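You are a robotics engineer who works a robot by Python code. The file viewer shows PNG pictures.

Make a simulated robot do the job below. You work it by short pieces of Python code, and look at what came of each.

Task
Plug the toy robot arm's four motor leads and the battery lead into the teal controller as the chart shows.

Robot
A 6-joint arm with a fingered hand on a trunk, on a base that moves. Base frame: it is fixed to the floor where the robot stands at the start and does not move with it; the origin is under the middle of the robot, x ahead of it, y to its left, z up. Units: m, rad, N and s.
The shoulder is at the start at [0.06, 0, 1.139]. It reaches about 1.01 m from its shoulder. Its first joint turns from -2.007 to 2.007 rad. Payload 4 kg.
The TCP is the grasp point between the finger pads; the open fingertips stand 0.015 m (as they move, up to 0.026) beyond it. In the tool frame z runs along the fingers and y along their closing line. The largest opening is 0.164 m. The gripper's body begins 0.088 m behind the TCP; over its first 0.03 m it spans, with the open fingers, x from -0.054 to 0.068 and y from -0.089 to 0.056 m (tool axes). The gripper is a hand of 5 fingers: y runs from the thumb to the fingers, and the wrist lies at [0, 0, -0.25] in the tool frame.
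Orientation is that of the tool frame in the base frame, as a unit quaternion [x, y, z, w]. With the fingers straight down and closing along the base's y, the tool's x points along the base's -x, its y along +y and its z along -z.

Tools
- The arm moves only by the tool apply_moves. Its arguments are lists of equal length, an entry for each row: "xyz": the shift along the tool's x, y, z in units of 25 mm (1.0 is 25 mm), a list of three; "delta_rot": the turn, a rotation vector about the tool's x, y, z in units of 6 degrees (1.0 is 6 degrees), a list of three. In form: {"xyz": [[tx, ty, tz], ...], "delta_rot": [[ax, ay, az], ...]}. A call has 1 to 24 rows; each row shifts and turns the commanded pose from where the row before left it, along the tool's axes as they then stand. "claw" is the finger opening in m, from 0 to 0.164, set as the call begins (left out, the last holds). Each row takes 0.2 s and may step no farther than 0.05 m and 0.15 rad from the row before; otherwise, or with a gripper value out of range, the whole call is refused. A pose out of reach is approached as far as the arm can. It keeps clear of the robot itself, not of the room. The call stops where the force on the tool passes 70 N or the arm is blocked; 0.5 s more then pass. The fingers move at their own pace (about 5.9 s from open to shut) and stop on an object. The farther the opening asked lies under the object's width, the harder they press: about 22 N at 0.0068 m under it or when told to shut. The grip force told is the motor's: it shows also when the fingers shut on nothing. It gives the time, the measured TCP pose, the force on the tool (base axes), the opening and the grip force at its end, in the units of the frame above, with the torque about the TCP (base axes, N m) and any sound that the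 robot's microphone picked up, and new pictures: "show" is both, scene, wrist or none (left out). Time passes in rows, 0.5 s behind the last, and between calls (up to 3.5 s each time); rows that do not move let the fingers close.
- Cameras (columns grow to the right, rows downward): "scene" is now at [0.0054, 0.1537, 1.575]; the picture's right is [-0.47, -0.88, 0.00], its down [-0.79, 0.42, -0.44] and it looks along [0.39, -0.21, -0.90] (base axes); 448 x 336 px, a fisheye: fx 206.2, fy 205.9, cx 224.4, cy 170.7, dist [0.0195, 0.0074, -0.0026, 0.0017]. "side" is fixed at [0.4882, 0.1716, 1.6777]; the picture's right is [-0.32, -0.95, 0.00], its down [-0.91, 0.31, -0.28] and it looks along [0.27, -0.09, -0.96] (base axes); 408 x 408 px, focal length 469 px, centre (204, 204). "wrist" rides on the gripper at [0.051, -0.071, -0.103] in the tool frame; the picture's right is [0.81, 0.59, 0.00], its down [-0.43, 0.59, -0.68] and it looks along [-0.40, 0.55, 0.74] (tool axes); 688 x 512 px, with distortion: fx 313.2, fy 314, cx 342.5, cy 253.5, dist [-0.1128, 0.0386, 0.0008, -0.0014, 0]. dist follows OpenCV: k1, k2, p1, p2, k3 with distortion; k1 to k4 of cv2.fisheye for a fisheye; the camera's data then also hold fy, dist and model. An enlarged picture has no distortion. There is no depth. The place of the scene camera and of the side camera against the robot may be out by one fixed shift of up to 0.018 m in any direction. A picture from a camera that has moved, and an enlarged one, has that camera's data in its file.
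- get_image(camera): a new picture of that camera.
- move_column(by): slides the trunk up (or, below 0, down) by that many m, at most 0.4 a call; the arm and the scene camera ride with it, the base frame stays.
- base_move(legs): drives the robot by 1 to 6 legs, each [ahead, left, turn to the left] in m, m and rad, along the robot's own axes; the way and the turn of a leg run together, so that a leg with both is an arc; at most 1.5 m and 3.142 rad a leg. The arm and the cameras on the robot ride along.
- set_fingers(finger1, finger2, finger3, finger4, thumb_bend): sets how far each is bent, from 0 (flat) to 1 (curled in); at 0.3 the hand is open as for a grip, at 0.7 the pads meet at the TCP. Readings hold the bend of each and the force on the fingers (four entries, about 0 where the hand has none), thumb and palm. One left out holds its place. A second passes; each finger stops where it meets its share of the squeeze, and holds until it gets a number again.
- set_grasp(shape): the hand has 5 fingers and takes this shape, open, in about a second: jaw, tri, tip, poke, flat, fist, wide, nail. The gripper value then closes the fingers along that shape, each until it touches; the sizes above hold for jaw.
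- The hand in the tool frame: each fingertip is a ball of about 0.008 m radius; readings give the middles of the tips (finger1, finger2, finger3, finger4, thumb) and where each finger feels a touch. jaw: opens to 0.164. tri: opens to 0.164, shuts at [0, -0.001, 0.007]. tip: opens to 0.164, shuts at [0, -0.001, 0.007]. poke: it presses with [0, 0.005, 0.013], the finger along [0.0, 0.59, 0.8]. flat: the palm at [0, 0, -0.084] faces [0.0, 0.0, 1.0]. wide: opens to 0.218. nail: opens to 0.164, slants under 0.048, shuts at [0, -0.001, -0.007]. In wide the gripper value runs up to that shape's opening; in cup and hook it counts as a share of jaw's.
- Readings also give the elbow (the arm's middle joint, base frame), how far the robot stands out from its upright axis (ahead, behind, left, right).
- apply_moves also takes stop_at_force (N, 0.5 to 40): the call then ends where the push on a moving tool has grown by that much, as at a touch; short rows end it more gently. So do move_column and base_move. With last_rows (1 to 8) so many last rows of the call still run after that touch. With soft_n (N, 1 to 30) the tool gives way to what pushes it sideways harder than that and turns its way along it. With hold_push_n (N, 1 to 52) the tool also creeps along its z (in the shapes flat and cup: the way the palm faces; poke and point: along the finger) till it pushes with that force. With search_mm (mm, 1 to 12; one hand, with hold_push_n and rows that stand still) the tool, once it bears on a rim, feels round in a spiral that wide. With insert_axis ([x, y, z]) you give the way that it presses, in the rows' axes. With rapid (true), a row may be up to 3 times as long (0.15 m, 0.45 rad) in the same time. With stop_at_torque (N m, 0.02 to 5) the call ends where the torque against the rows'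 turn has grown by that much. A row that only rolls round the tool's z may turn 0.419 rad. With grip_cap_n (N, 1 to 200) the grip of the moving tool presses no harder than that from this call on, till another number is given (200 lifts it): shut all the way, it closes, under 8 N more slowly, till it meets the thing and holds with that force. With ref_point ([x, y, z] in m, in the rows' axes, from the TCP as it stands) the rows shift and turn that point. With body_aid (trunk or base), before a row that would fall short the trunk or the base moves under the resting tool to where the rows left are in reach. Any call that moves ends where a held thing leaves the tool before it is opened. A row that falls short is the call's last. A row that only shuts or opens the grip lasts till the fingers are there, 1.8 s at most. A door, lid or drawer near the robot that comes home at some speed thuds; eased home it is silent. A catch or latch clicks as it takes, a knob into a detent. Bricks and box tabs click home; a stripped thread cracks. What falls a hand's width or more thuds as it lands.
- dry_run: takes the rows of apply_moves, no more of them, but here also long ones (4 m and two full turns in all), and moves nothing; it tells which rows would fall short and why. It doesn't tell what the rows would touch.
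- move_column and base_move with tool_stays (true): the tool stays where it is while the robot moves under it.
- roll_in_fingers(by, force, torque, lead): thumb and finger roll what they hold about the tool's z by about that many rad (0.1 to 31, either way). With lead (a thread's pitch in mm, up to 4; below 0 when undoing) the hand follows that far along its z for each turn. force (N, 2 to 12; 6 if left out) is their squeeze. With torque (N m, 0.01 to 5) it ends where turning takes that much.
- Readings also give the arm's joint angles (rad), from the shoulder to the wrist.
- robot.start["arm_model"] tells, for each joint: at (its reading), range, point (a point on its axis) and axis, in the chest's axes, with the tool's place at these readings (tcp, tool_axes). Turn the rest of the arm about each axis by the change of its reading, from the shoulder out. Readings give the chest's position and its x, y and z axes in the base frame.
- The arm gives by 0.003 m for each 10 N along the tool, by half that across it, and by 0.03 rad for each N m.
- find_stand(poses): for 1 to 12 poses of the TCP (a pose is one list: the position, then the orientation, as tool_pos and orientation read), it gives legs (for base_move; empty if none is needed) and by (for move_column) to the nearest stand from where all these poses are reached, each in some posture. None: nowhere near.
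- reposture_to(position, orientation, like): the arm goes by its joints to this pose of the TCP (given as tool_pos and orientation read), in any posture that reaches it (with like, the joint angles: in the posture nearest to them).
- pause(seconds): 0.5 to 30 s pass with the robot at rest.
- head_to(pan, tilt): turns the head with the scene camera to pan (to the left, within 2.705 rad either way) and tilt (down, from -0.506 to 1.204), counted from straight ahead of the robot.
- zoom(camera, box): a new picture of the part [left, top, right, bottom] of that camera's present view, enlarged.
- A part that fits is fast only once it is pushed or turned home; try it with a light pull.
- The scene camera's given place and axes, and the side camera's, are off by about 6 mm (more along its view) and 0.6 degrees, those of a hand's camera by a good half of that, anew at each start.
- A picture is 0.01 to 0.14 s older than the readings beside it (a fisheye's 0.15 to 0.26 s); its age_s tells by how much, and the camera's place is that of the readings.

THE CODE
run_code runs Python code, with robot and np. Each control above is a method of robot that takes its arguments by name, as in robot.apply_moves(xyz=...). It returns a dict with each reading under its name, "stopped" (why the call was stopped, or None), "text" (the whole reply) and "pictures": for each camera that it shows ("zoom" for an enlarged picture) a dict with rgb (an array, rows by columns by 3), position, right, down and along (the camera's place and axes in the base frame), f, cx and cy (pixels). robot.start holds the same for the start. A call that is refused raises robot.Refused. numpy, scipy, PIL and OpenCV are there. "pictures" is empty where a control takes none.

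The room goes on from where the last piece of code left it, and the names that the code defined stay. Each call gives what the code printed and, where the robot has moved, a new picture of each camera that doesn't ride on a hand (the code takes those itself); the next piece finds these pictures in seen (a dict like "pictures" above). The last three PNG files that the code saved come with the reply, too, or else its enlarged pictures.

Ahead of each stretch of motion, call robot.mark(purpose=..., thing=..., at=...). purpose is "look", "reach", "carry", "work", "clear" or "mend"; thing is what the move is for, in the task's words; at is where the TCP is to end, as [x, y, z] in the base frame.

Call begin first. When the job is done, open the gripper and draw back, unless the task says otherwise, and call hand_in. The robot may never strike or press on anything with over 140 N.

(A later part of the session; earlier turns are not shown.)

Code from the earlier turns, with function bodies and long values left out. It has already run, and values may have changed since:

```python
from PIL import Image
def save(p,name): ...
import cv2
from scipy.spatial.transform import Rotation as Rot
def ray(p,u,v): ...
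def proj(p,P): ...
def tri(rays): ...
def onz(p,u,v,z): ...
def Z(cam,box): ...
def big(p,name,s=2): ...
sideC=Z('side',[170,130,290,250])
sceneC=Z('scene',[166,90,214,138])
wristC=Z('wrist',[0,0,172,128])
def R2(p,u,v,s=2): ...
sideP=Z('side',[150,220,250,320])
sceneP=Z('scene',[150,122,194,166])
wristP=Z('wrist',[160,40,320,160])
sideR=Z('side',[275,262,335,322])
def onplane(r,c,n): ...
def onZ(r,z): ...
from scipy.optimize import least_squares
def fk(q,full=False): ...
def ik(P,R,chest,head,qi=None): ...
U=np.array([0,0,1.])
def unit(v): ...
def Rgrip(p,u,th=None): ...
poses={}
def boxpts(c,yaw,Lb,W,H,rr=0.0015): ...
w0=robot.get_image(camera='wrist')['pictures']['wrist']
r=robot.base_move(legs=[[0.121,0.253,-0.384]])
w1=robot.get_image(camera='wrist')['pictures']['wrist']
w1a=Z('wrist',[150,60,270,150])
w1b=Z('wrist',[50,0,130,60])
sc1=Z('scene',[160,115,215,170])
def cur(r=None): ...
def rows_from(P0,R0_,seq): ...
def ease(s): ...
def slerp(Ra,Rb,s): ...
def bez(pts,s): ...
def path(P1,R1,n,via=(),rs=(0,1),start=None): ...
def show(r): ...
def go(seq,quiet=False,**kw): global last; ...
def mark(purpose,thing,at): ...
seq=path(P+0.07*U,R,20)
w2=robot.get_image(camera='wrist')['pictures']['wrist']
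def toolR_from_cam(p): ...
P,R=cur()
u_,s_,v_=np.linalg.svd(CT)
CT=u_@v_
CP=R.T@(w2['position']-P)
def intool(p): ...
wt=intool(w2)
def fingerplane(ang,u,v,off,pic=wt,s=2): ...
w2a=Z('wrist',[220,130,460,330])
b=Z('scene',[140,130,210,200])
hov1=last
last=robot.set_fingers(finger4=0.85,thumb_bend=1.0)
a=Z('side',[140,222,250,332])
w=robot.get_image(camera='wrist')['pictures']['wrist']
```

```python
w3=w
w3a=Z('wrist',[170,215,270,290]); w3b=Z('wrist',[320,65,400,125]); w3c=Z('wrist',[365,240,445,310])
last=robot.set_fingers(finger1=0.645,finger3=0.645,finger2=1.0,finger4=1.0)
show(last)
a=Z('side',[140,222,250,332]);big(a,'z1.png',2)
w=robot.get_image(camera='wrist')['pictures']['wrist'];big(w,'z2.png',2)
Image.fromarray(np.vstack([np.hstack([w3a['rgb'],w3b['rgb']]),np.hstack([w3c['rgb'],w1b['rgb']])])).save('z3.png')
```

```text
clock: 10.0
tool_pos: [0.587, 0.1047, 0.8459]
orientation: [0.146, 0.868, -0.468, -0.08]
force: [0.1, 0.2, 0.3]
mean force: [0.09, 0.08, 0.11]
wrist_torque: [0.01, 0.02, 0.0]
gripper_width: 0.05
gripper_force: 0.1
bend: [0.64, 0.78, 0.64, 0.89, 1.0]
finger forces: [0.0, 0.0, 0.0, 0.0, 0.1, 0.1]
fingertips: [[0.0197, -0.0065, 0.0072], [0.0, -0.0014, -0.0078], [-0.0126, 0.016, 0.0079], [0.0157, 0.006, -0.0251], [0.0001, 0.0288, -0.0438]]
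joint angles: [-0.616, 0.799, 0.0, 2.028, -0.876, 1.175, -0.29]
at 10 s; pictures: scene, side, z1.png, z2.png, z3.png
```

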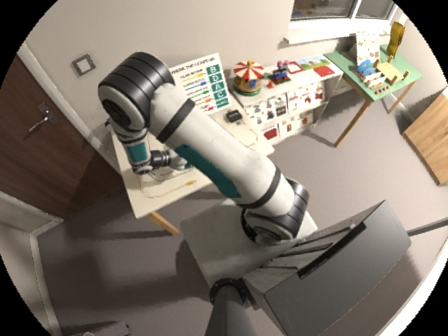

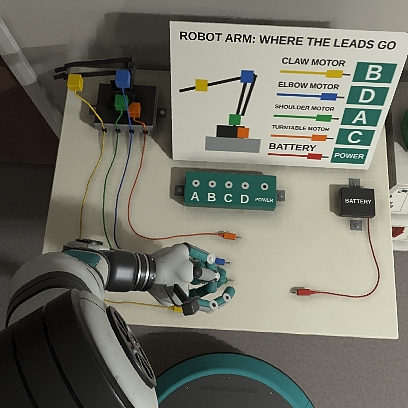

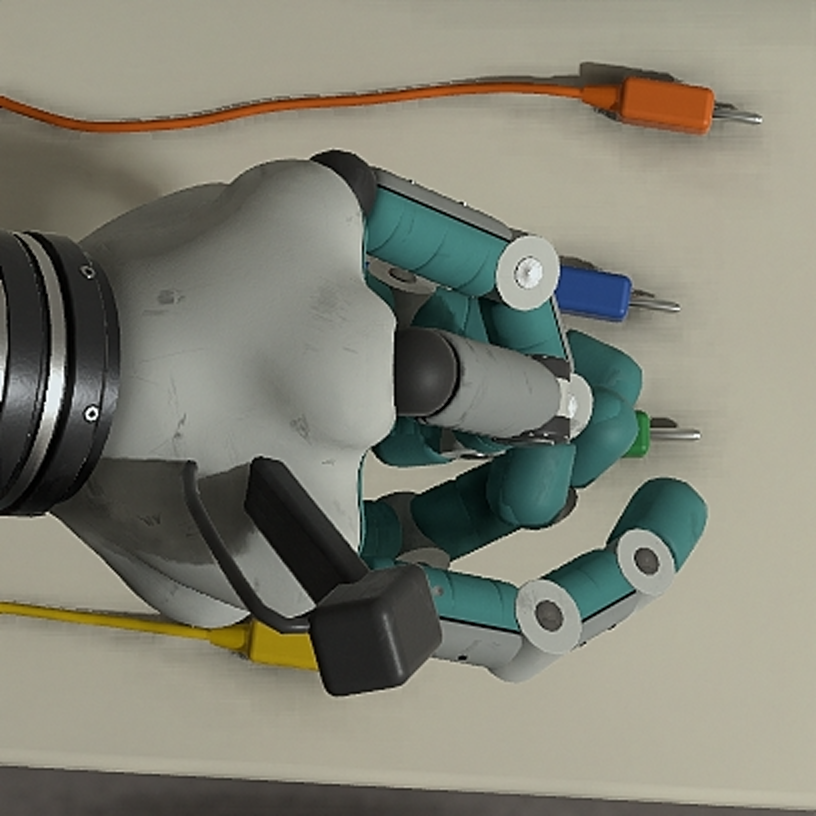

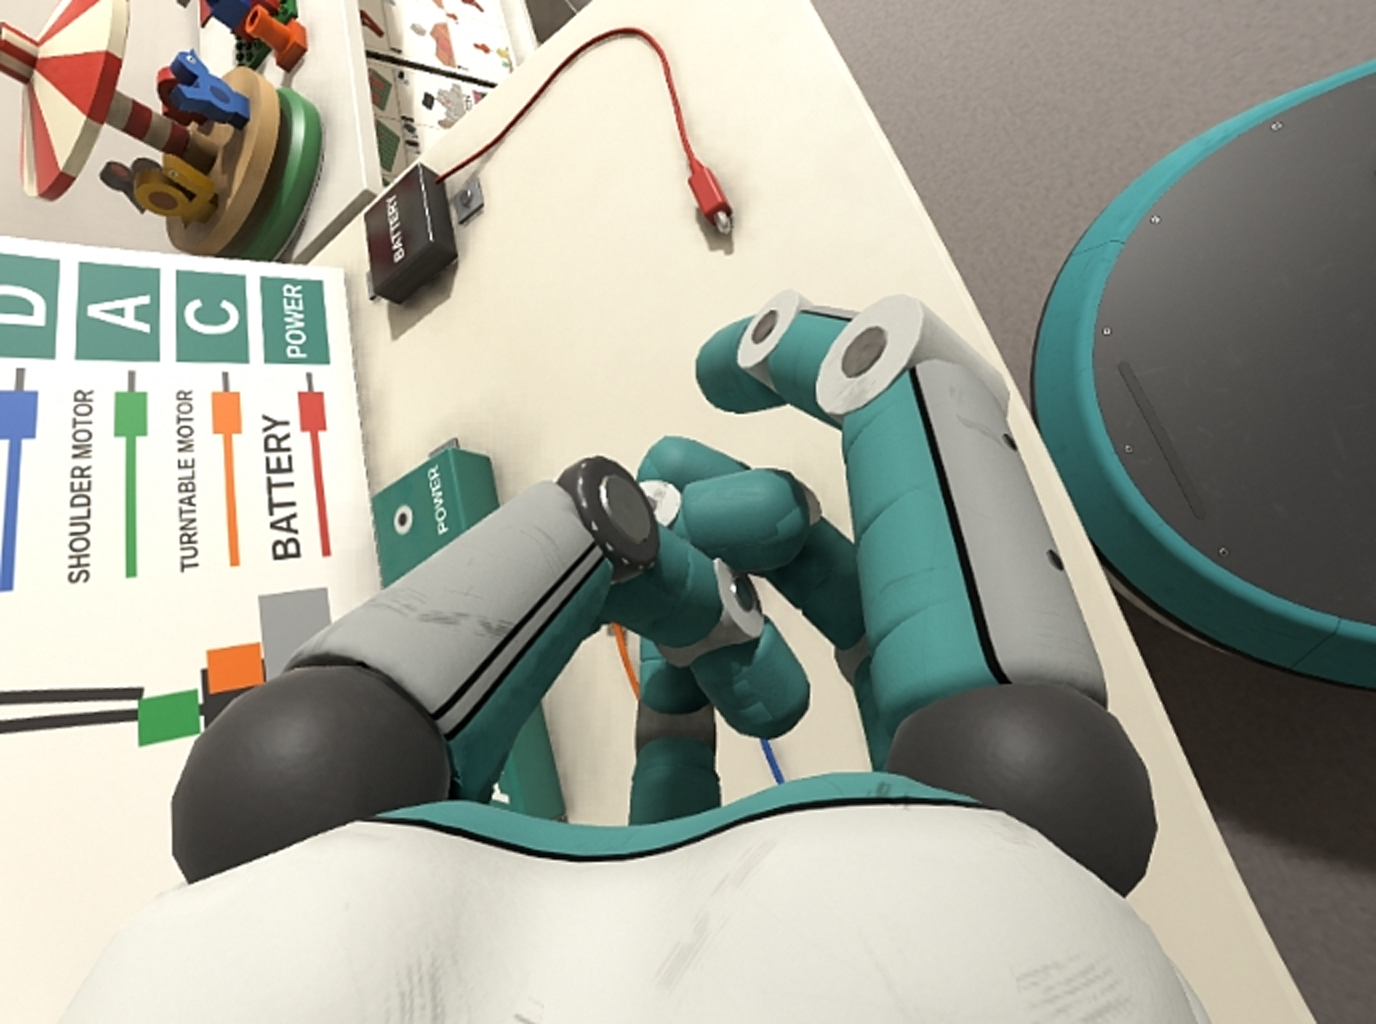

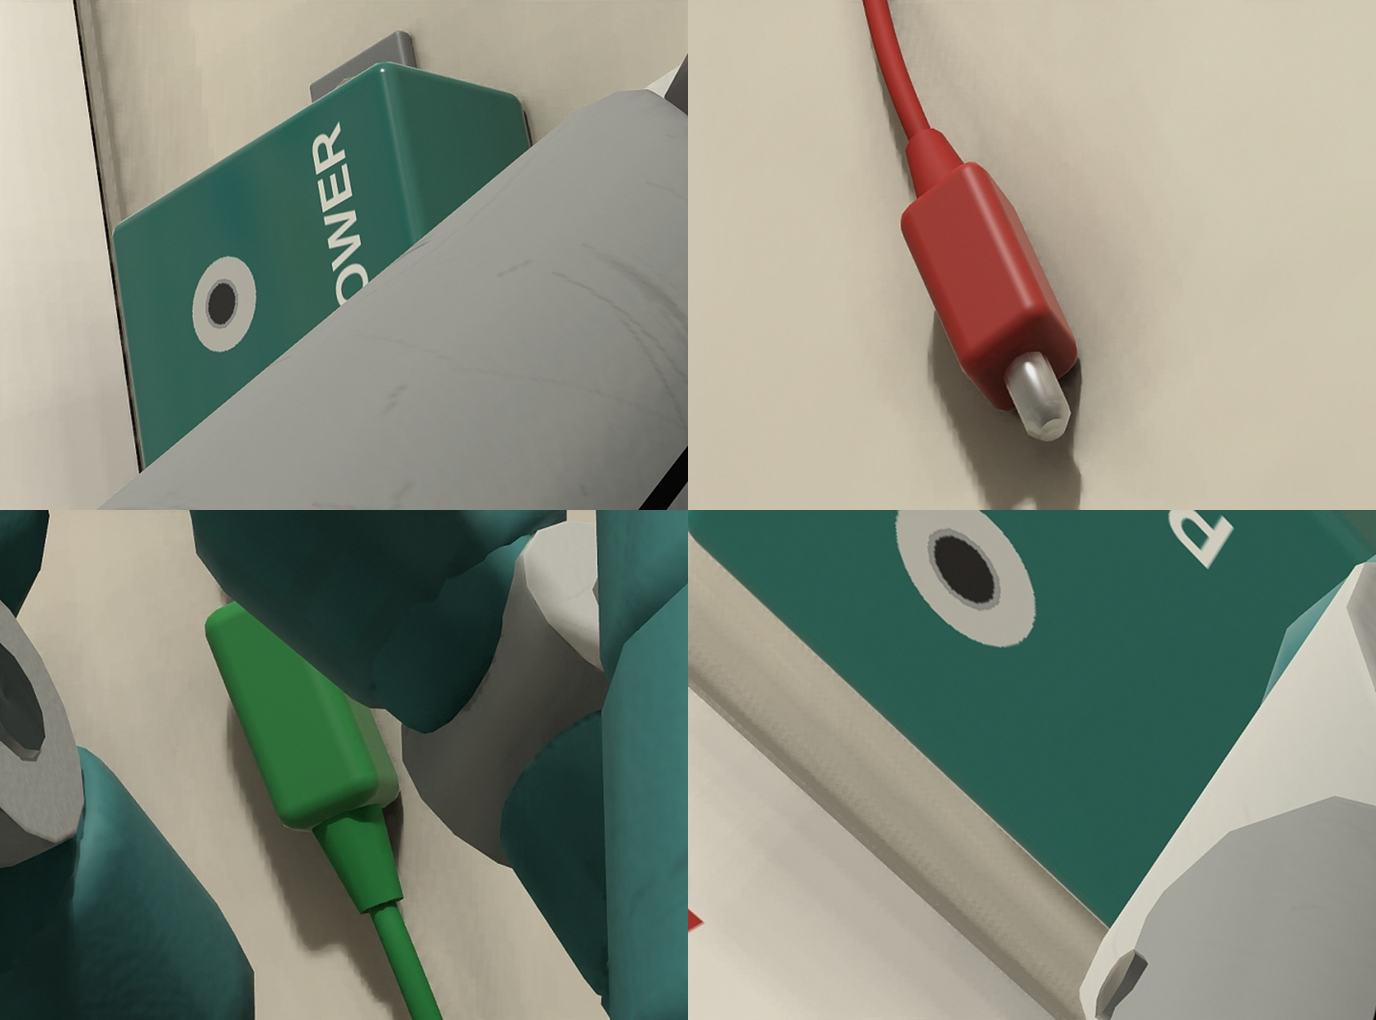

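```python
P,R=cur()
CT=R.T@np.stack([w['right'],w['down'],w['along']],1);u_,s_,v_=np.linalg.svd(CT);CT=u_@v_
CP=R.T@(w['position']-P);print(CT,CP)
P_,R_=cur(robot.start);ws=robot.start['pictures']['wrist'];print(R_.T@np.stack([ws['right'],ws['down'],ws['along']],1),R_.T@(ws['position']-P_))
for p in (w0,wristC,w1,w1a,w2,w2a,w3,w3a,w): print(p['position'],p['along'])
# fingertip outlines in w2a
im=w2a['rgb'].astype(float);teal=((im[...,1]-im[...,0])>12)&(im[...,2]>im[...,0]+8)&(abs(im[...,1]-im[...,2])<25)
cs,_=cv2.findContours(teal.astype(np.uint8),cv2.RETR_LIST,cv2.CHAIN_APPROX_NONE);cp=np.concatenate([c[:,0] for c in cs if len(c)>100]).astype(float)
tipobs=[]
for c,rad,a0,a1 in (((912,205),112,90,230),((998,543),92,130,290),((683,712),85,180,320),((365,537),92,-110,50),((447,215),110,-30,80)):
    c=np.array(c)/2;rad/=2;d=cp-c;ang=(np.degrees(np.arctan2(d[:,1],d[:,0]))-a0)%360
    s=cp[(abs(np.hypot(*d.T)-rad)<8)&(ang<a1-a0)]
    D=np.array([unit([(u-w2a['cx'])/w2a['f'],(v-w2a['cy'])/w2a['f'],1]) for u,v in s])
    n_=np.linalg.lstsq(D,np.ones(len(D)),rcond=None)[0];ca=1/np.linalg.norm(n_);tipobs.append((n_*ca,np.arccos(ca)));print(len(s),n_*ca,np.arccos(ca))
FT=np.array(hov1['fingertips'])
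def res(x):
    Rm=CT@Rot.from_rotvec(x[3:6]).as_matrix();o=[]
    for (d,a),f in zip(tipobs,FT):
        v=Rm.T@(f-CP-x[:3]);o+=list(np.cross(v,d)/0.0005);o.append((np.linalg.norm(v)*np.sin(a)-x[6])/0.0005)
    return np.r_[o,x[:3]/0.003,x[3:6]/0.005]
s=least_squares(res,np.r_[np.zeros(6),0.008]);print(s.x,s.fun.round(1))
```

```text
[[ 0.8091 -0.4328 -0.3975]
 [ 0.5876  0.5954  0.5479]
 [-0.0005 -0.6769  0.7361]] [ 0.0497 -0.0696 -0.1036]
[[ 0.8084 -0.4323 -0.3997]
 [ 0.5887  0.5941  0.5482]
 [ 0.0005 -0.6784  0.7347]] [ 0.0495 -0.071  -0.1034]
[0.4108 0.1132 1.1496] [ 0.3982  0.5467 -0.7366]
[0.4108 0.1132 1.1496] [ 0.3982  0.5467 -0.7366]
[0.5899 0.1756 1.1478] [ 0.5751  0.3504 -0.7393]
[0.5899 0.1756 1.1478] [ 0.5751  0.3504 -0.7393]
[0.5546 0.1671 0.9611] [ 0.2711 -0.4276 -0.8624]
[0.5546 0.1671 0.9611] [ 0.2711 -0.4276 -0.8624]
[0.5561 0.1666 0.9611] [ 0.2705 -0.4267 -0.8631]
[0.5561 0.1666 0.9611] [ 0.2705 -0.4267 -0.8631]
[0.5562 0.1666 0.9611] [ 0.2705 -0.4267 -0.8631]
124 [ 0.1317 -0.2665  0.9548] 0.06865642766961841
115 [ 0.1913 -0.0523  0.9801] 0.05999062586773076
98 [-0.011   0.0505  0.9987] 0.055186543093419936
112 [-0.2149 -0.0557  0.975 ] 0.05988138086925215
80 [-0.165  -0.2694  0.9488] 0.07353041299647492
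[-0.0015  0.006   0.0022  0.0005 -0.0002  0.0014  0.0086] [ 0.2 -0.1 -0.  -0.4  0.  -0.5 -0.  -0.1 -0.8  0.4 -0.  -0.2 -0.6  0.9 -0.1 -0.1  1.4 -1.  -0.   0.8 -0.5  2.   0.7  0.1 -0.   0.3]
at 10 s; pictures: none, as the robot has not moved
```

```python
CPn=np.array([0.051,-0.071,-0.103])
def camdir(p,u,v,s=1):
    o,d=R2(p,u,v,s);return np.stack([p['right'],p['down'],p['along']])@d
def Cmat(p):
    u_,_,v_=np.linalg.svd(np.stack([p['right'],p['down'],p['along']],1));return u_@v_
views={'w0':('wrist',wristC,robot.start['tool_pos']),'w1':('wrist',w1,r['tool_pos']),'w2':('wrist',w2,hov1['tool_pos']),'w3':('wrist',w3,last['tool_pos']),'side':('side',sideC,None),'s0':('scene',sceneC,None),'s1':('scene',sc1,None)}
OB=[]
def ob(view,p,s,**k):
    for n,(u,v) in k.items(): OB.append((view,n,camdir(p,u,v,s)))
ob('w0',wristC,2,P=(190,463),D=(424,744),bolt=(127,127))
ob('w0',wristP,2,gtip=(389,179),gtail=(566,520),ytip=(968,601),ytail=(1055,887),btip=(221,290),btail=(362,624))
ob('w1',w1a,1,A=(262,314),bolt2=(427,374));ob('w1',w1b,1,P=(276,58))
ob('w2',w2a,2,btail=(818,955),otail=(531,927),otip=(488,664),gtail=(1038,833),btip=(760,661))
ob('w3',w3a,1,P=(222,303));ob('w3',w3b,1,rtail=(234,142),rtip=(363,431));ob('w3',w3c,1,gtail=(381.5,396))
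ob('side',sideC,2,A=(176.5,361),B=(288,367),C=(399.5,372.5),D=(511.5,378),P=(643,385),bolt=(753,440),bolt2=(62,406))
ob('side',sideP,2,gtip=(689,494),gtail=(485,493),ytip=(357,740),ytail=(150,713),btip=(666,356),btail=(467,322),otip=(756,148),otail=(560,119))
ob('side',sideR,2,rtip=(231,413),rtail=(547,412))
ob('s0',sceneC,2,C=(283.5,436),D=(392,427.5),P=(519,417),bolt=(648,481))
ob('s0',sceneP,2,gtip=(660,475),gtail=(491,497),ytip=(392,682),ytail=(217,689),btip=(637,381),btail=(472,381),otip=(702,231),otail=(541,233))
ob('s1',sc1,2,A=(221,374),B=(322,331),C=(422,289),D=(520.5,247),P=(635,199),bolt=(758,219),otip=(670,539),btip=(684,697),gtip=(755,776))
def bundle():
    names=sorted({n for _,n,_ in OB});vn=list(views);cams=['wrist','side','scene']
    X0=[]
    for n in names: X0.append(tri([(np.array(views[v][1]['position']),Cmat(views[v][1])@d) for v,m,d in OB if m==n])[0])
    base={}
    for v,(c,p,tp) in views.items():
        Cw=Cmat(p);pos=np.array(p['position'])
        if tp is not None: pos=0.5*(pos+np.array(tp)+Cw@CT.T@CPn)
        base[v]=(pos,Cw)
    def res(x):
        M=x[:18].reshape(3,6);V=x[18:18+6*len(vn)].reshape(-1,6);X=dict(zip(names,x[18+6*len(vn):].reshape(-1,3)));o=[];cp={}
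        for i,v in enumerate(vn):
            m=M[cams.index(views[v][0])];pos,Cw=base[v]
            cp[v]=(pos+Cw@m[:3]+V[i,:3],cv2.Rodrigues(V[i,3:].copy())[0]@Cw@cv2.Rodrigues(m[3:].copy())[0])
        for v,n,d in OB:
            pos,Cw=cp[v];o+=list(np.cross(X[n]-pos,Cw@d)/(0.0003 if views[v][0]!='scene' else 0.0005))
        o+=list(M[0]/np.r_[[0.004]*3,[0.005]*3])+list(M[1]/np.r_[[0.01]*3,[0.008]*3])+list(M[2]/np.r_[[0.01]*3,[0.008]*3])
        o+=list((V/np.r_[[0.0007]*3,[0.0015]*3]).ravel())
        for grp in ([n for n in names if n in 'ABCDP'],[n for n in names if n[1:] in('tip','tail')]):
            zs=np.array([X[n][2] for n in grp]);o+=list((zs-zs.mean())/0.0002)
        return np.array(o)
    s=least_squares(res,np.r_[np.zeros(18+6*len(vn)),np.ravel(X0)],x_scale=0.001)
    sd=np.sqrt(np.diag(np.linalg.inv(s.jac.T@s.jac)))
    M=s.x[:18].reshape(3,6);X=dict(zip(names,s.x[18+6*len(vn):].reshape(-1,3)))
    print('chi2',(s.fun**2).sum(),'max',abs(s.fun).max());print(M,sd[:6]);print('cam in tool',CPn+CT@M[0,:3]);print(s.x[18:18+6*len(vn)].reshape(-1,6))
    for n in names: print(n,X[n])
    print('sd',sd[-3:])
    return M,X
M,X=bundle()
```

```text
chi2 28.863584549805584 max 1.3061170297123534
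[[ 0.0038  0.0035 -0.0009 -0.0051  0.0047 -0.0041]
 [-0.0066 -0.0045  0.0084  0.004   0.0046  0.0056]
 [-0.0003 -0.0015  0.0131 -0.0088 -0.0054  0.0043]] [0.0026 0.002  0.0014 0.003  0.0029 0.0024]
cam in tool [ 0.0529 -0.0672 -0.1061]
[[-0.0003  0.0002 -0.0002  0.0003  0.0008  0.0008]
 [ 0.0003 -0.0003  0.0003 -0.0004 -0.001  -0.0004]
 [ 0.0001 -0.0001  0.0001 -0.0001 -0.0001  0.0001]
 [-0.0003  0.0001 -0.0001  0.0003  0.0002 -0.0001]
 [ 0.      0.     -0.     -0.0001 -0.0001 -0.0002]
 [ 0.     -0.0002  0.     -0.0003 -0.0001 -0.0005]
 [ 0.0001  0.0002 -0.0001  0.0008  0.      0.0004]]
A [0.8038 0.0833 0.7468]
B [0.7908 0.0515 0.7468]
C [0.7778 0.0198 0.7468]
D [ 0.7648 -0.012   0.7468]
P [ 0.7495 -0.0492  0.7468]
bolt [ 0.728  -0.0812  0.7216]
bolt2 [0.8107 0.1191 0.7192]
btail [0.6485 0.1129 0.7228]
btip [0.6242 0.0688 0.7228]
gtail [0.607  0.1228 0.7228]
gtip [0.59   0.0753 0.7228]
otail [0.6897 0.0732 0.7228]
otip [0.6662 0.029  0.7228]
rtail [ 0.5147 -0.0692  0.7228]
rtip [ 0.5301 -0.0253  0.7228]
ytail [0.5837 0.2171 0.7228]
ytip [0.5612 0.1716 0.7228]
sd [0.0025 0.0023 0.0026]
at 10 s; pictures: none, as the robot has not moved
```

```python
AT=np.array([-np.cos(np.radians(36)),np.sin(np.radians(36)),0]);ET=np.array([-np.sin(np.radians(36)),-np.cos(np.radians(36)),0]);ZT=np.array([0,0,1.])
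TH=np.radians(46)
def Gframe(th):  # plug axis, plug top, pinch line in tool axes
    return np.stack([np.cos(th)*ET+np.sin(th)*ZT,np.sin(th)*ET-np.cos(th)*ZT,AT],1)
def Rgrip(p,u,th=None):
    return np.stack([p,u,np.cross(u,p)],1)@Gframe(TH if th is None else th).T
PIN=-0.0045*ET+0.0072*ZT
pg=unit((X['gtip']-X['gtail'])*[1,1,0]);Rg=Rgrip(pg,U);print(np.linalg.det(Rg))
Pg=X['gtail']+0.016*pg+0.002*U-Rg@PIN
seq=path(Pg+0.045*U-0.02*pg,Rg,10)
print(robot.dry_run(**rows_from(*cur(),seq))['text'])
mark('reach','green shoulder motor lead',Pg)
last=robot.set_fingers(finger2=0.72,finger4=0.62);print(last['bend'],last['fingertips'])
last=robot.set_fingers(finger2=1.0,finger4=0.85);print(last['bend'],last['fingertips'])
```

```text
1.0
every row is in reach
fingertips at the last pose, as now bent (base frame): [[0.59, 0.135, 0.769], [0.611, 0.133, 0.785], [0.626, 0.121, 0.77], [0.609, 0.158, 0.786], [0.641, 0.168, 0.792]]
[0.64, 0.71, 0.64, 0.77, 1.0] [[0.0197, -0.0065, 0.0072], [0.0007, 0.0064, 0.0059], [-0.0126, 0.016, 0.0079], [0.001, -0.0034, -0.0061], [0.0003, 0.0282, -0.0416]]
[0.64, 0.71, 0.64, 0.74, 1.0] [[0.0197, -0.0065, 0.0072], [0.0052, 0.0032, 0.0047], [-0.0126, 0.016, 0.0079], [-0.0031, -0.0037, -0.0026], [0.0, 0.0283, -0.0401]]
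at 12 s; pictures: scene, side
```

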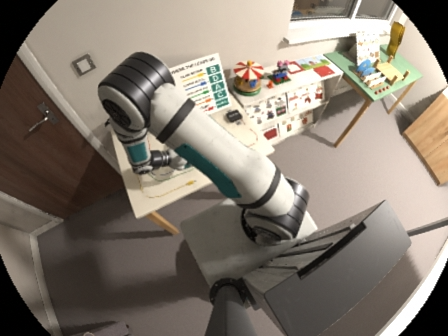

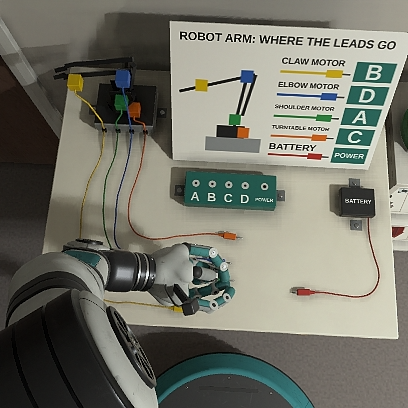

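```python
last=robot.set_fingers(finger2=0.64,finger4=0.62);print(last['bend'],last['fingertips'])
if last['bend'][3]<0.68:
    last=robot.set_fingers(finger2=1.0);print(last['bend'],last['fingertips'])
w=robot.get_image(camera='wrist')['pictures']['wrist'];big(w,'z2.png',2)
```

```text
[0.64, 0.64, 0.64, 0.62, 1.0] [[0.0197, -0.0065, 0.0072], [0.0115, 0.0161, 0.0076], [-0.0126, 0.016, 0.0079], [-0.0226, -0.0086, 0.0059], [0.0, 0.0283, -0.0401]]
[0.64, 0.84, 0.64, 0.62, 1.0] [[0.0197, -0.0065, 0.0072], [-0.0071, -0.0104, -0.0162], [-0.0126, 0.016, 0.0079], [-0.0226, -0.0086, 0.0059], [0.0, 0.0275, -0.0414]]
at 15 s; pictures: scene, side, z2.png
```

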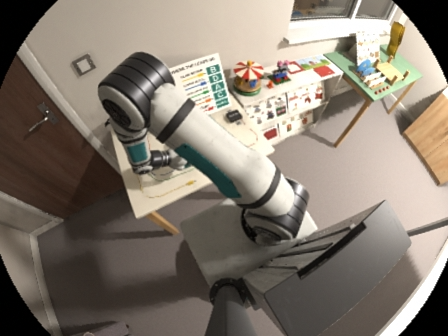

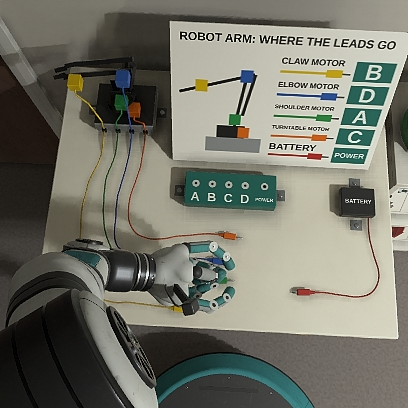

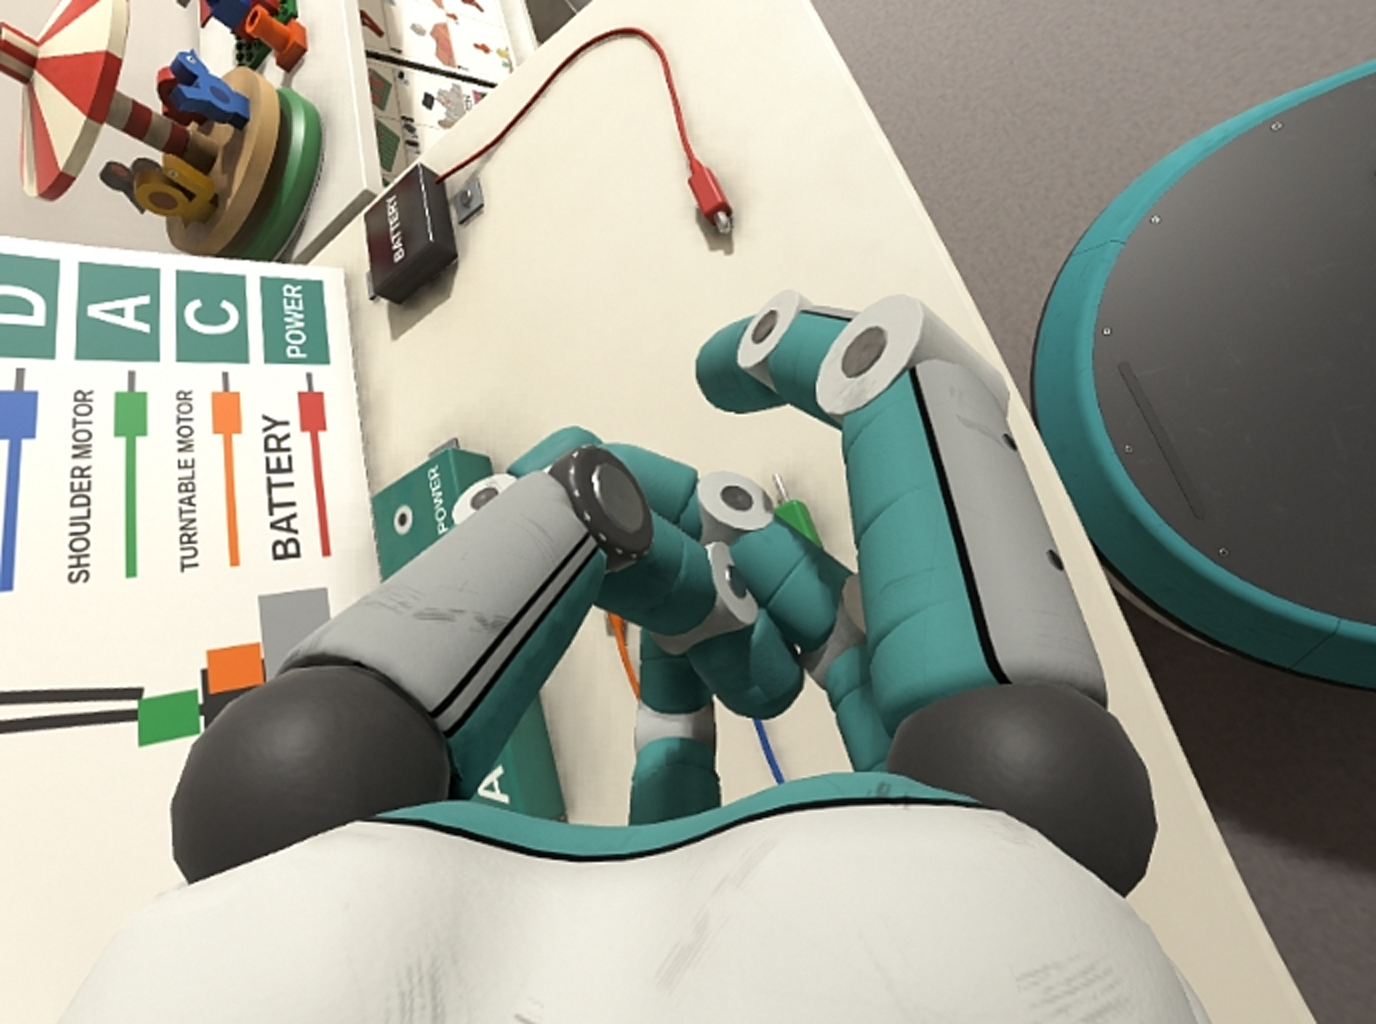

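```python
last=robot.set_fingers(finger4=1.0);print(last['bend'],last['fingertips'])
go(path(Pg+0.040*U-0.02*pg,Rg,10))
w4=robot.get_image(camera='wrist')['pictures']['wrist'];big(w4,'z1.png',2)
a=Z('side',[140,222,250,332]);big(a,'z2.png',2)
```

```text
[0.64, 0.87, 0.64, 0.78, 1.0] [[0.0197, -0.0065, 0.0072], [-0.007, -0.0117, -0.0224], [-0.0126, 0.016, 0.0079], [0.0009, 0.0019, -0.0073], [-0.0002, 0.0283, -0.0433]]
clock: 18.6
tool_pos: [0.6083, 0.1284, 0.7744]
orientation: [0.429, 0.813, -0.39, 0.059]
force: [-0.3, 0.7, -0.2]
wrist_torque: [-0.02, 0.0, 0.0]
gripper_width: 0.0508
gripper_force: 0.1
bend: [0.64, 0.9, 0.64, 0.8, 1.0]
finger forces: [0.0, 0.0, 0.1, 0.0, 0.1, 0.0]
fingertips: [[0.0197, -0.0065, 0.0072], [-0.0072, -0.0099, -0.0288], [-0.0126, 0.016, 0.0079], [0.0054, 0.0022, -0.0104], [0.0005, 0.0302, -0.0448]]
joint angles: [-0.604, 0.909, 0.0, 1.946, -0.838, 0.981, 0.34]
joints allow a turn about the tool's z of: [2.618, -3.316]
err mm [-0.7 -0.1  1.4] deg [-0.52 -0.14  0.17]
at 19 s; pictures: scene, side, z1.png, z2.png
```

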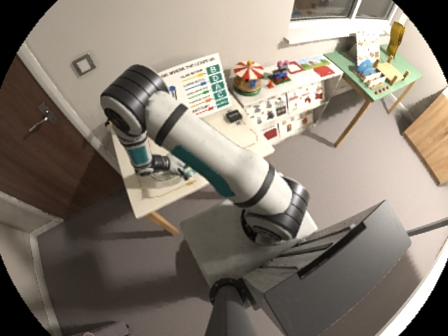

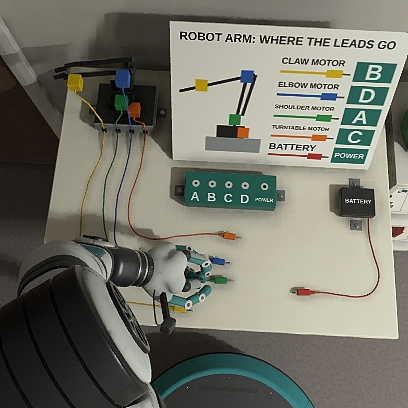

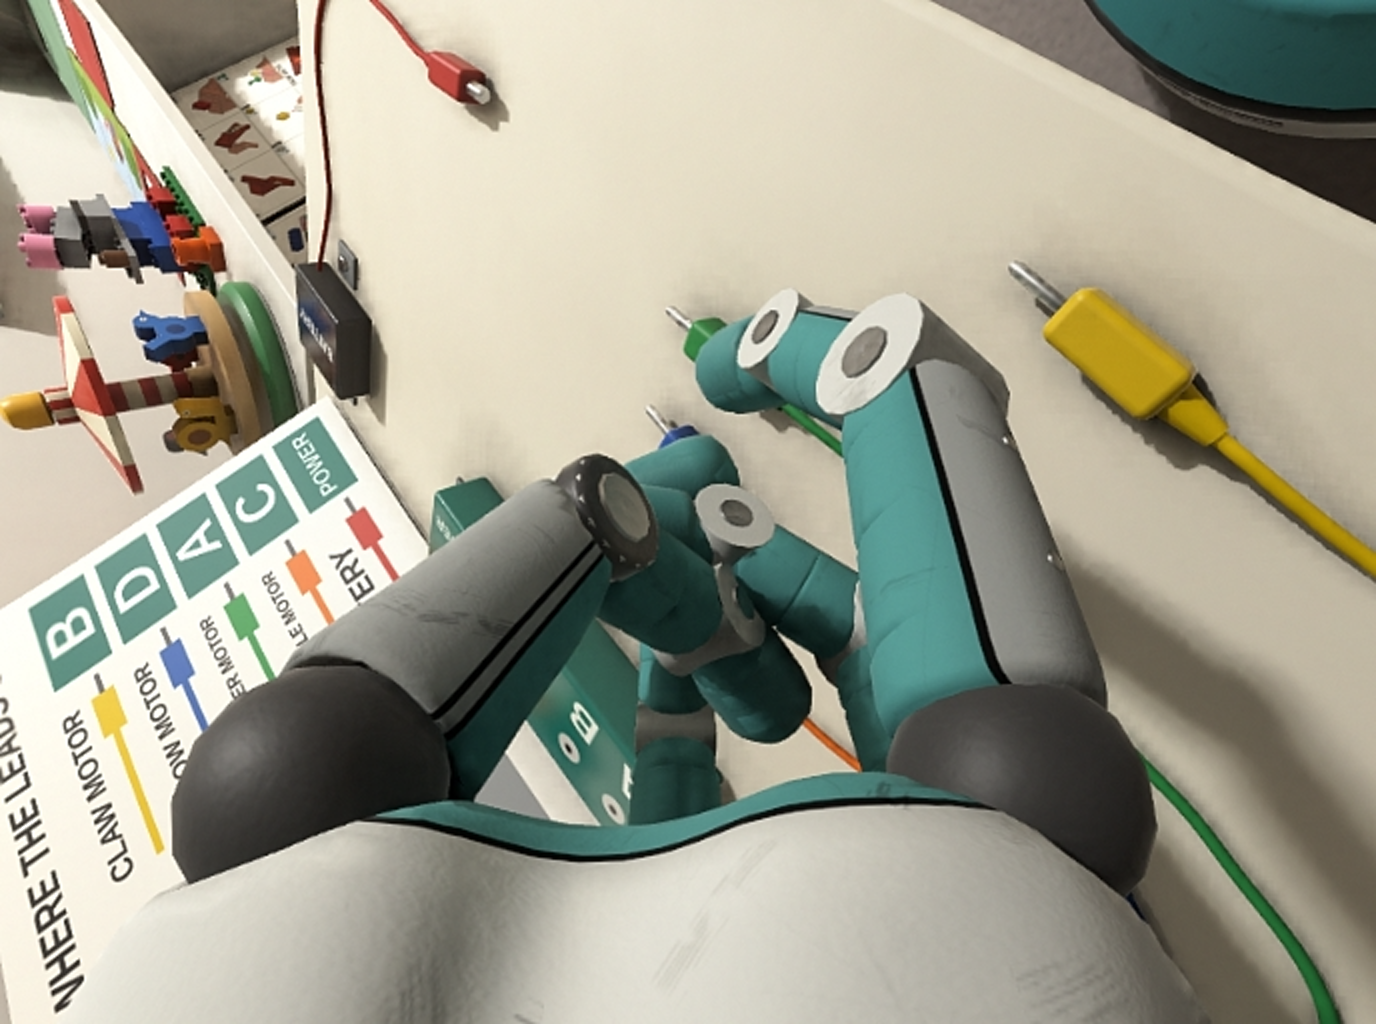

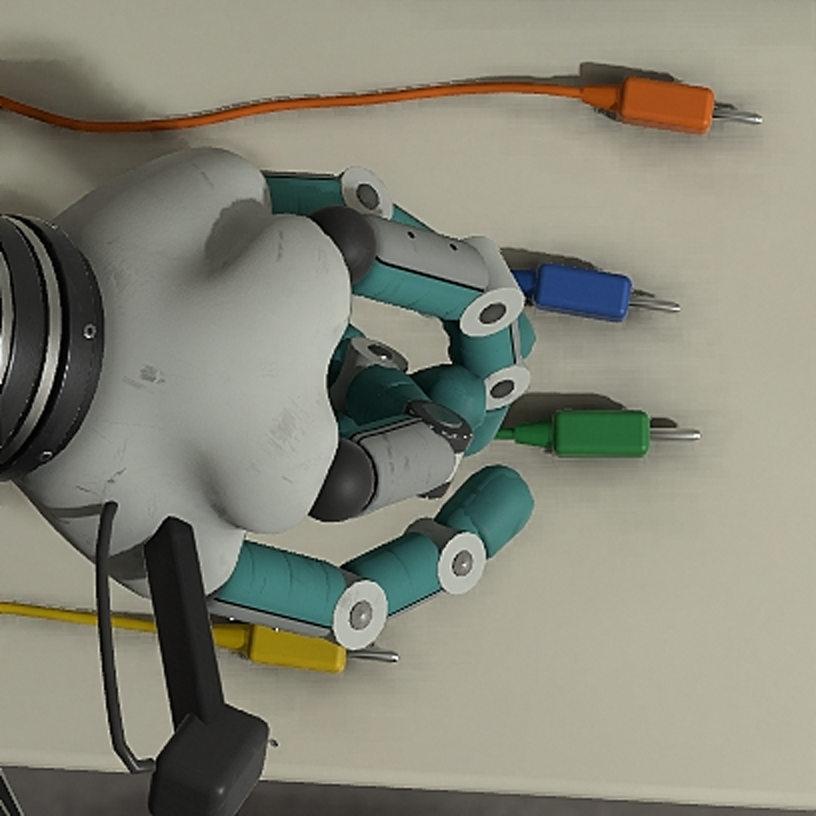

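```python
side4=a
def ZC(cam,u,v,hw=57):
    if cam=='wrist':
        hh=hw*512/688;u=np.clip(u,hw,688-hw);v=np.clip(v,hh,512-hh)
    else: hh=hw
    return Z(cam,[u-hw,v-hh,u+hw,v+hh])
def quad(ps,name): Image.fromarray(np.vstack([np.hstack([p['rgb'] for p in ps[i:i+2]]) for i in range(0,len(ps),2)])).save(name)
w4a=ZC('wrist',345,180);w4b=ZC('wrist',560,178,70);w4c=ZC('wrist',228,43);w4d=ZC('wrist',295,385)
quad([w4a,w4b,w4c,w4d],'z1.png')
hov2=last
```

```text
at 19 s; pictures: z1.png
```

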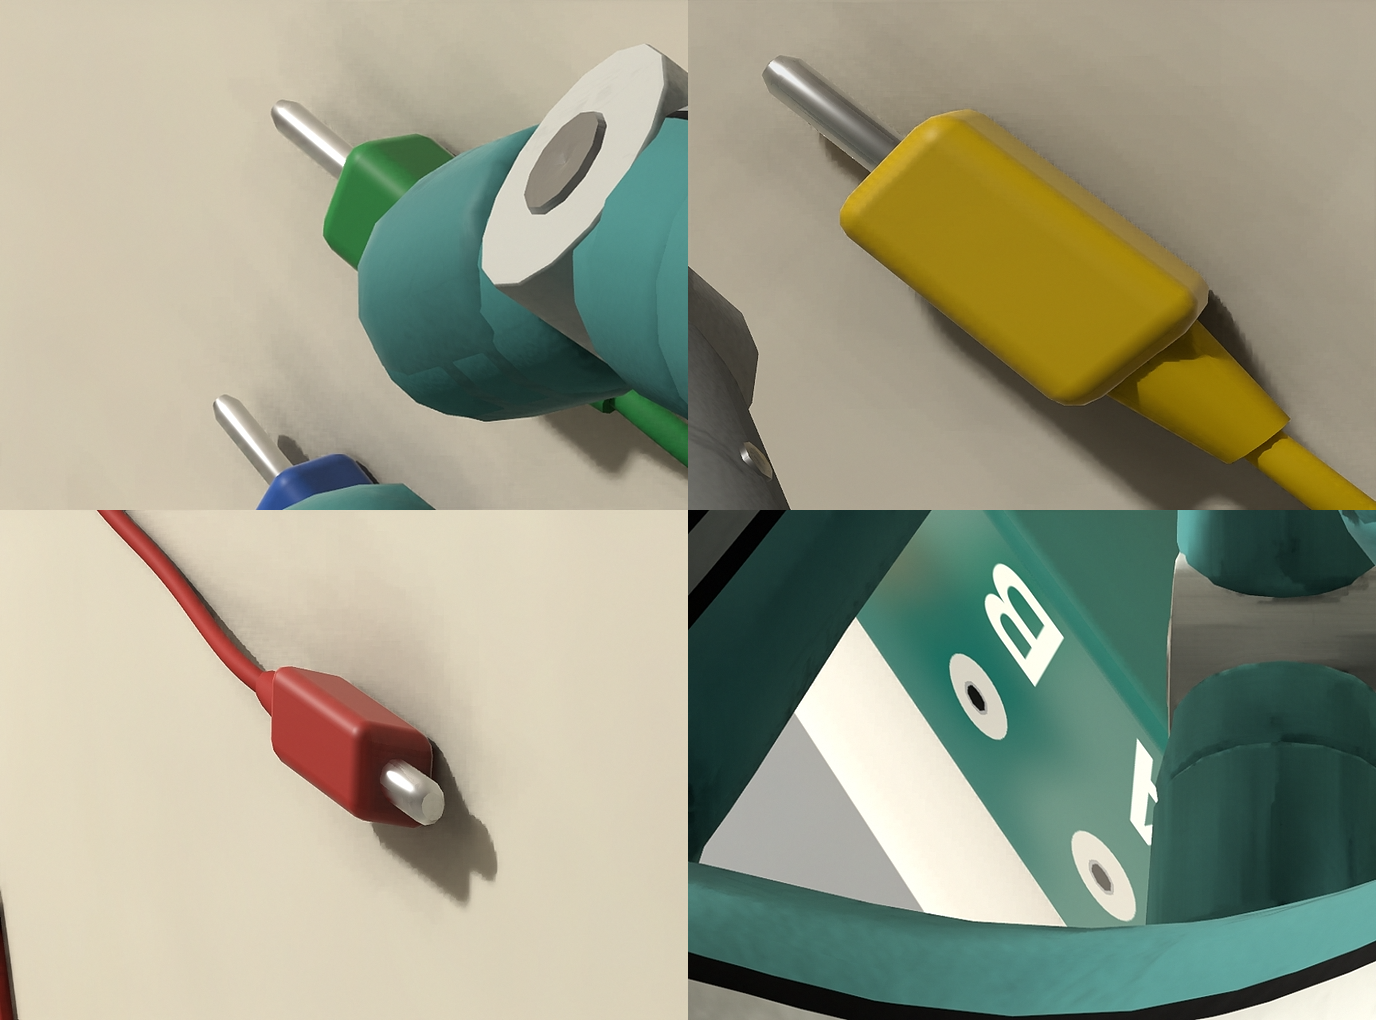

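```python
views['w4']=('wrist',w4,hov2['tool_pos'])
ob('w4',w4a,1,gtip=(277,105),btip=(220,399));ob('w4',w4b,1,ytip=(768-688,64),ytail=(1260-688,441));ob('w4',w4c,1,rtip=(432,806-510));ob('w4',w4d,1,B=(977-688,697-510),A=(1102-688,876-510))
a=side4
TIPS=[('w2','side',FT[i],camdir(a,*uv,2)) for i,uv in {0:(677,550),1:(583,516),3:(672,297),4:(726,412)}.items()]+[('w4','side',np.array(hov2['fingertips'][0]),camdir(a,498,501,2))]+[('w2','w2',FT[i],tipobs[i][0]) for i in range(5)]
def bundle(verbose=True):
    names=sorted({n for _,n,_ in OB});vn=list(views);cams=['wrist','side','scene']
    X0=[tri([(np.array(views[v][1]['position']),Cmat(views[v][1])@d) for v,m,d in OB if m==n])[0] for n in names]
    base={}
    for v,(c,p,tp) in views.items():
        Cw=Cmat(p);pos=np.array(p['position'])
        if tp is not None: pos=0.5*(pos+np.array(tp)+Cw@CT.T@CPn)
        base[v]=(pos,Cw)
    def res(x):
        M=x[:18].reshape(3,6);V=x[18:18+6*len(vn)].reshape(-1,6);X=dict(zip(names,x[18+6*len(vn):-2].reshape(-1,3)));o=[];cp={};tp={}
        for i,v in enumerate(vn):
            m=M[cams.index(views[v][0])];pos,Cw=base[v];Cv=cv2.Rodrigues(V[i,3:].copy())[0]@Cw
            cp[v]=(pos+Cw@m[:3]+V[i,:3],Cv@cv2.Rodrigues(m[3:].copy())[0]);tp[v]=(pos+V[i,:3]-Cv@CT.T@CPn,Cv@CT.T)
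        for v,n,d in OB:
            pos,Cw=cp[v];o+=list(np.cross(X[n]-pos,Cw@d)/(0.0003 if views[v][0]!='scene' else 0.0005))
        for vt,v,f,d in TIPS:
            ff=f+x[-2]*ZT+x[-1]*unit(f*[1,1,0]);pos,Cw=cp[v];o+=list(np.cross(tp[vt][0]+tp[vt][1]@ff-pos,Cw@d)/0.0008)
        o+=list(x[-2:]/0.001)
        o+=list(M[0]/np.r_[[0.004]*3,[0.005]*3])+list(M[1]/np.r_[[0.012]*3,[0.008]*3])+list(M[2]/np.r_[[0.012]*3,[0.008]*3])
        o+=list((V/np.r_[[0.0007]*3,[0.0015]*3]).ravel())
        for grp in ([n for n in names if n in 'ABCDP'],[n for n in names if n[1:] in('tip','tail')]):
            zs=np.array([X[n][2] for n in grp]);o+=list((zs-zs.mean())/0.0002)
        return np.array(o)
    s=least_squares(res,np.r_[np.zeros(18+6*len(vn)),np.ravel(X0),0,0],x_scale=0.001)
    sd=np.sqrt(np.diag(np.linalg.inv(s.jac.T@s.jac)))
    M=s.x[:18].reshape(3,6);X=dict(zip(names,s.x[18+6*len(vn):-2].reshape(-1,3)))
    print('chi2',(s.fun**2).sum(),'max',abs(s.fun).max(),s.x[-2:]);print(M,sd[:6]);print('cam in tool',CPn+CT@M[0,:3])
    if verbose:
        print(s.x[18:18+6*len(vn)].reshape(-1,6))
        for n in names: print(n,X[n])
    print('sd',sd[-5:-2])
    return M,X
M,X=bundle()
print([np.linalg.norm(X[k+'tip']-X[k+'tail']) for k in 'gybor'],np.linalg.norm(X['A']-X['D'])/3)
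```

```text
chi2 42.90426992753918 max 1.4809271648832076 [0.0004 0.0013]
[[ 0.0016  0.0043 -0.0007 -0.0056  0.0055 -0.0033]
 [-0.0124 -0.0024  0.0112  0.0078  0.0103  0.0052]
 [-0.002  -0.003   0.0159 -0.0081 -0.0053  0.0051]] [0.0005 0.0006 0.0009 0.0019 0.0024 0.0019]
cam in tool [ 0.0507 -0.0679 -0.1064]
[[-0.      0.0002 -0.0002  0.0001  0.0003  0.0006]
 [ 0.0004 -0.0002  0.0003 -0.0003 -0.001  -0.0002]
 [ 0.0001 -0.0002 -0.      0.0002  0.      0.0003]
 [-0.0003  0.0002  0.      0.0002  0.0001 -0.0001]
 [ 0.      0.     -0.     -0.0004 -0.0002 -0.0003]
 [ 0.0001 -0.0002  0.     -0.0005 -0.0003 -0.0006]
 [ 0.      0.0002 -0.0001  0.0009  0.0001  0.0005]
 [-0.0003 -0.      0.      0.0003  0.0002 -0.0003]]
A [0.8048 0.083  0.7483]
B [0.7919 0.0514 0.7483]
C [0.779  0.0197 0.7483]
D [ 0.766  -0.0119  0.7483]
P [ 0.7507 -0.0491  0.7483]
bolt [ 0.7296 -0.0811  0.7228]
bolt2 [0.8118 0.1185 0.7207]
btail [0.6502 0.1126 0.7243]
btip [0.626  0.0687 0.7243]
gtail [0.6089 0.1224 0.7243]
gtip [0.5918 0.0751 0.7243]
otail [0.6912 0.073  0.7243]
otip [0.6678 0.0289 0.7243]
rtail [ 0.5168 -0.0688  0.7243]
rtip [ 0.5321 -0.0251  0.7244]
ytail [0.5856 0.2164 0.7243]
ytip [0.5633 0.1712 0.7243]
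sd [0.0006 0.0007 0.0011]
[np.float64(0.050254450259837276), np.float64(0.05049480869157562), np.float64(0.0501632486339491), np.float64(0.04986421619589572), np.float64(0.04631497629962239)] 0.0341876066885386
at 19 s; pictures: none, as the robot has not moved
```

```python
def fix(p,cam='wrist',tp=None):
    m=M[['wrist','side','scene'].index(cam)];Cw=Cmat(p);pos=np.array(p['position'])
    if cam=='wrist': pos=0.5*(pos+np.array(last['tool_pos'] if tp is None else tp)+Cw@CT.T@CPn)
    C2=Cw@cv2.Rodrigues(m[3:].copy())[0];q=dict(p);q.update(position=pos+Cw@m[:3],right=C2[:,0],down=C2[:,1],along=C2[:,2]);return q
def intool(p):
    C2=CT@cv2.Rodrigues(M[0,3:].copy())[0];q=dict(p);q.update(position=CPn+CT@M[0,:3],right=C2[:,0],down=C2[:,1],along=C2[:,2]);return q
pg=unit((X['gtip']-X['gtail'])*[1,1,0]);Rg=Rgrip(pg,U);ag=np.cross(U,pg)
Pg=X['gtail']+0.016*pg+0.002*U-0.0015*ag-Rg@PIN
last=robot.set_fingers(finger1=0.662,finger3=0.662);print(last['fingertips'])
go(path(Pg+0.006*U-0.012*pg,Rg,6))
w5=ZC('wrist',345,200,90);big(w5,'z1.png',2)
a=Z('side',[175,240,245,310]);big(a,'z2.png',2)
print(proj(fix(w5),[X['gtip'],X['gtail'],X['btip']])*2)
```

```text
[[0.015, -0.0052, 0.0068], [-0.0063, -0.0115, -0.0286], [-0.0087, 0.0145, 0.0075], [0.0054, 0.0022, -0.0104], [0.0003, 0.0303, -0.046]]
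clock: 21.2
tool_pos: [0.6072, 0.121, 0.7404]
orientation: [0.432, 0.813, -0.386, 0.052]
force: [0.7, 0.1, 0.0]
wrist_torque: [0.0, 0.0, 0.01]
gripper_width: 0.0505
gripper_force: 0.1
bend: [0.66, 0.9, 0.66, 0.8, 1.0]
finger forces: [0.0, 0.1, 0.0, 0.0, 0.0, 0.0]
fingertips: [[0.015, -0.0052, 0.0068], [-0.0069, -0.0106, -0.0289], [-0.0087, 0.0145, 0.0075], [0.0058, 0.002, -0.0099], [0.0003, 0.0303, -0.046]]
joint angles: [-0.583, 0.991, 0.0, 1.904, -0.86, 0.944, 0.367]
joints allow a turn about the tool's z of: [2.618, -3.316]
err mm [ 0.4 -0.1 -0.1] deg [ 0.21  0.18 -0.3 ]
[[326.3737 268.1741]
 [816.5441 701.449 ]
 [273.3108 687.0656]]
at 21 s; pictures: scene, side, z1.png, z2.png
```

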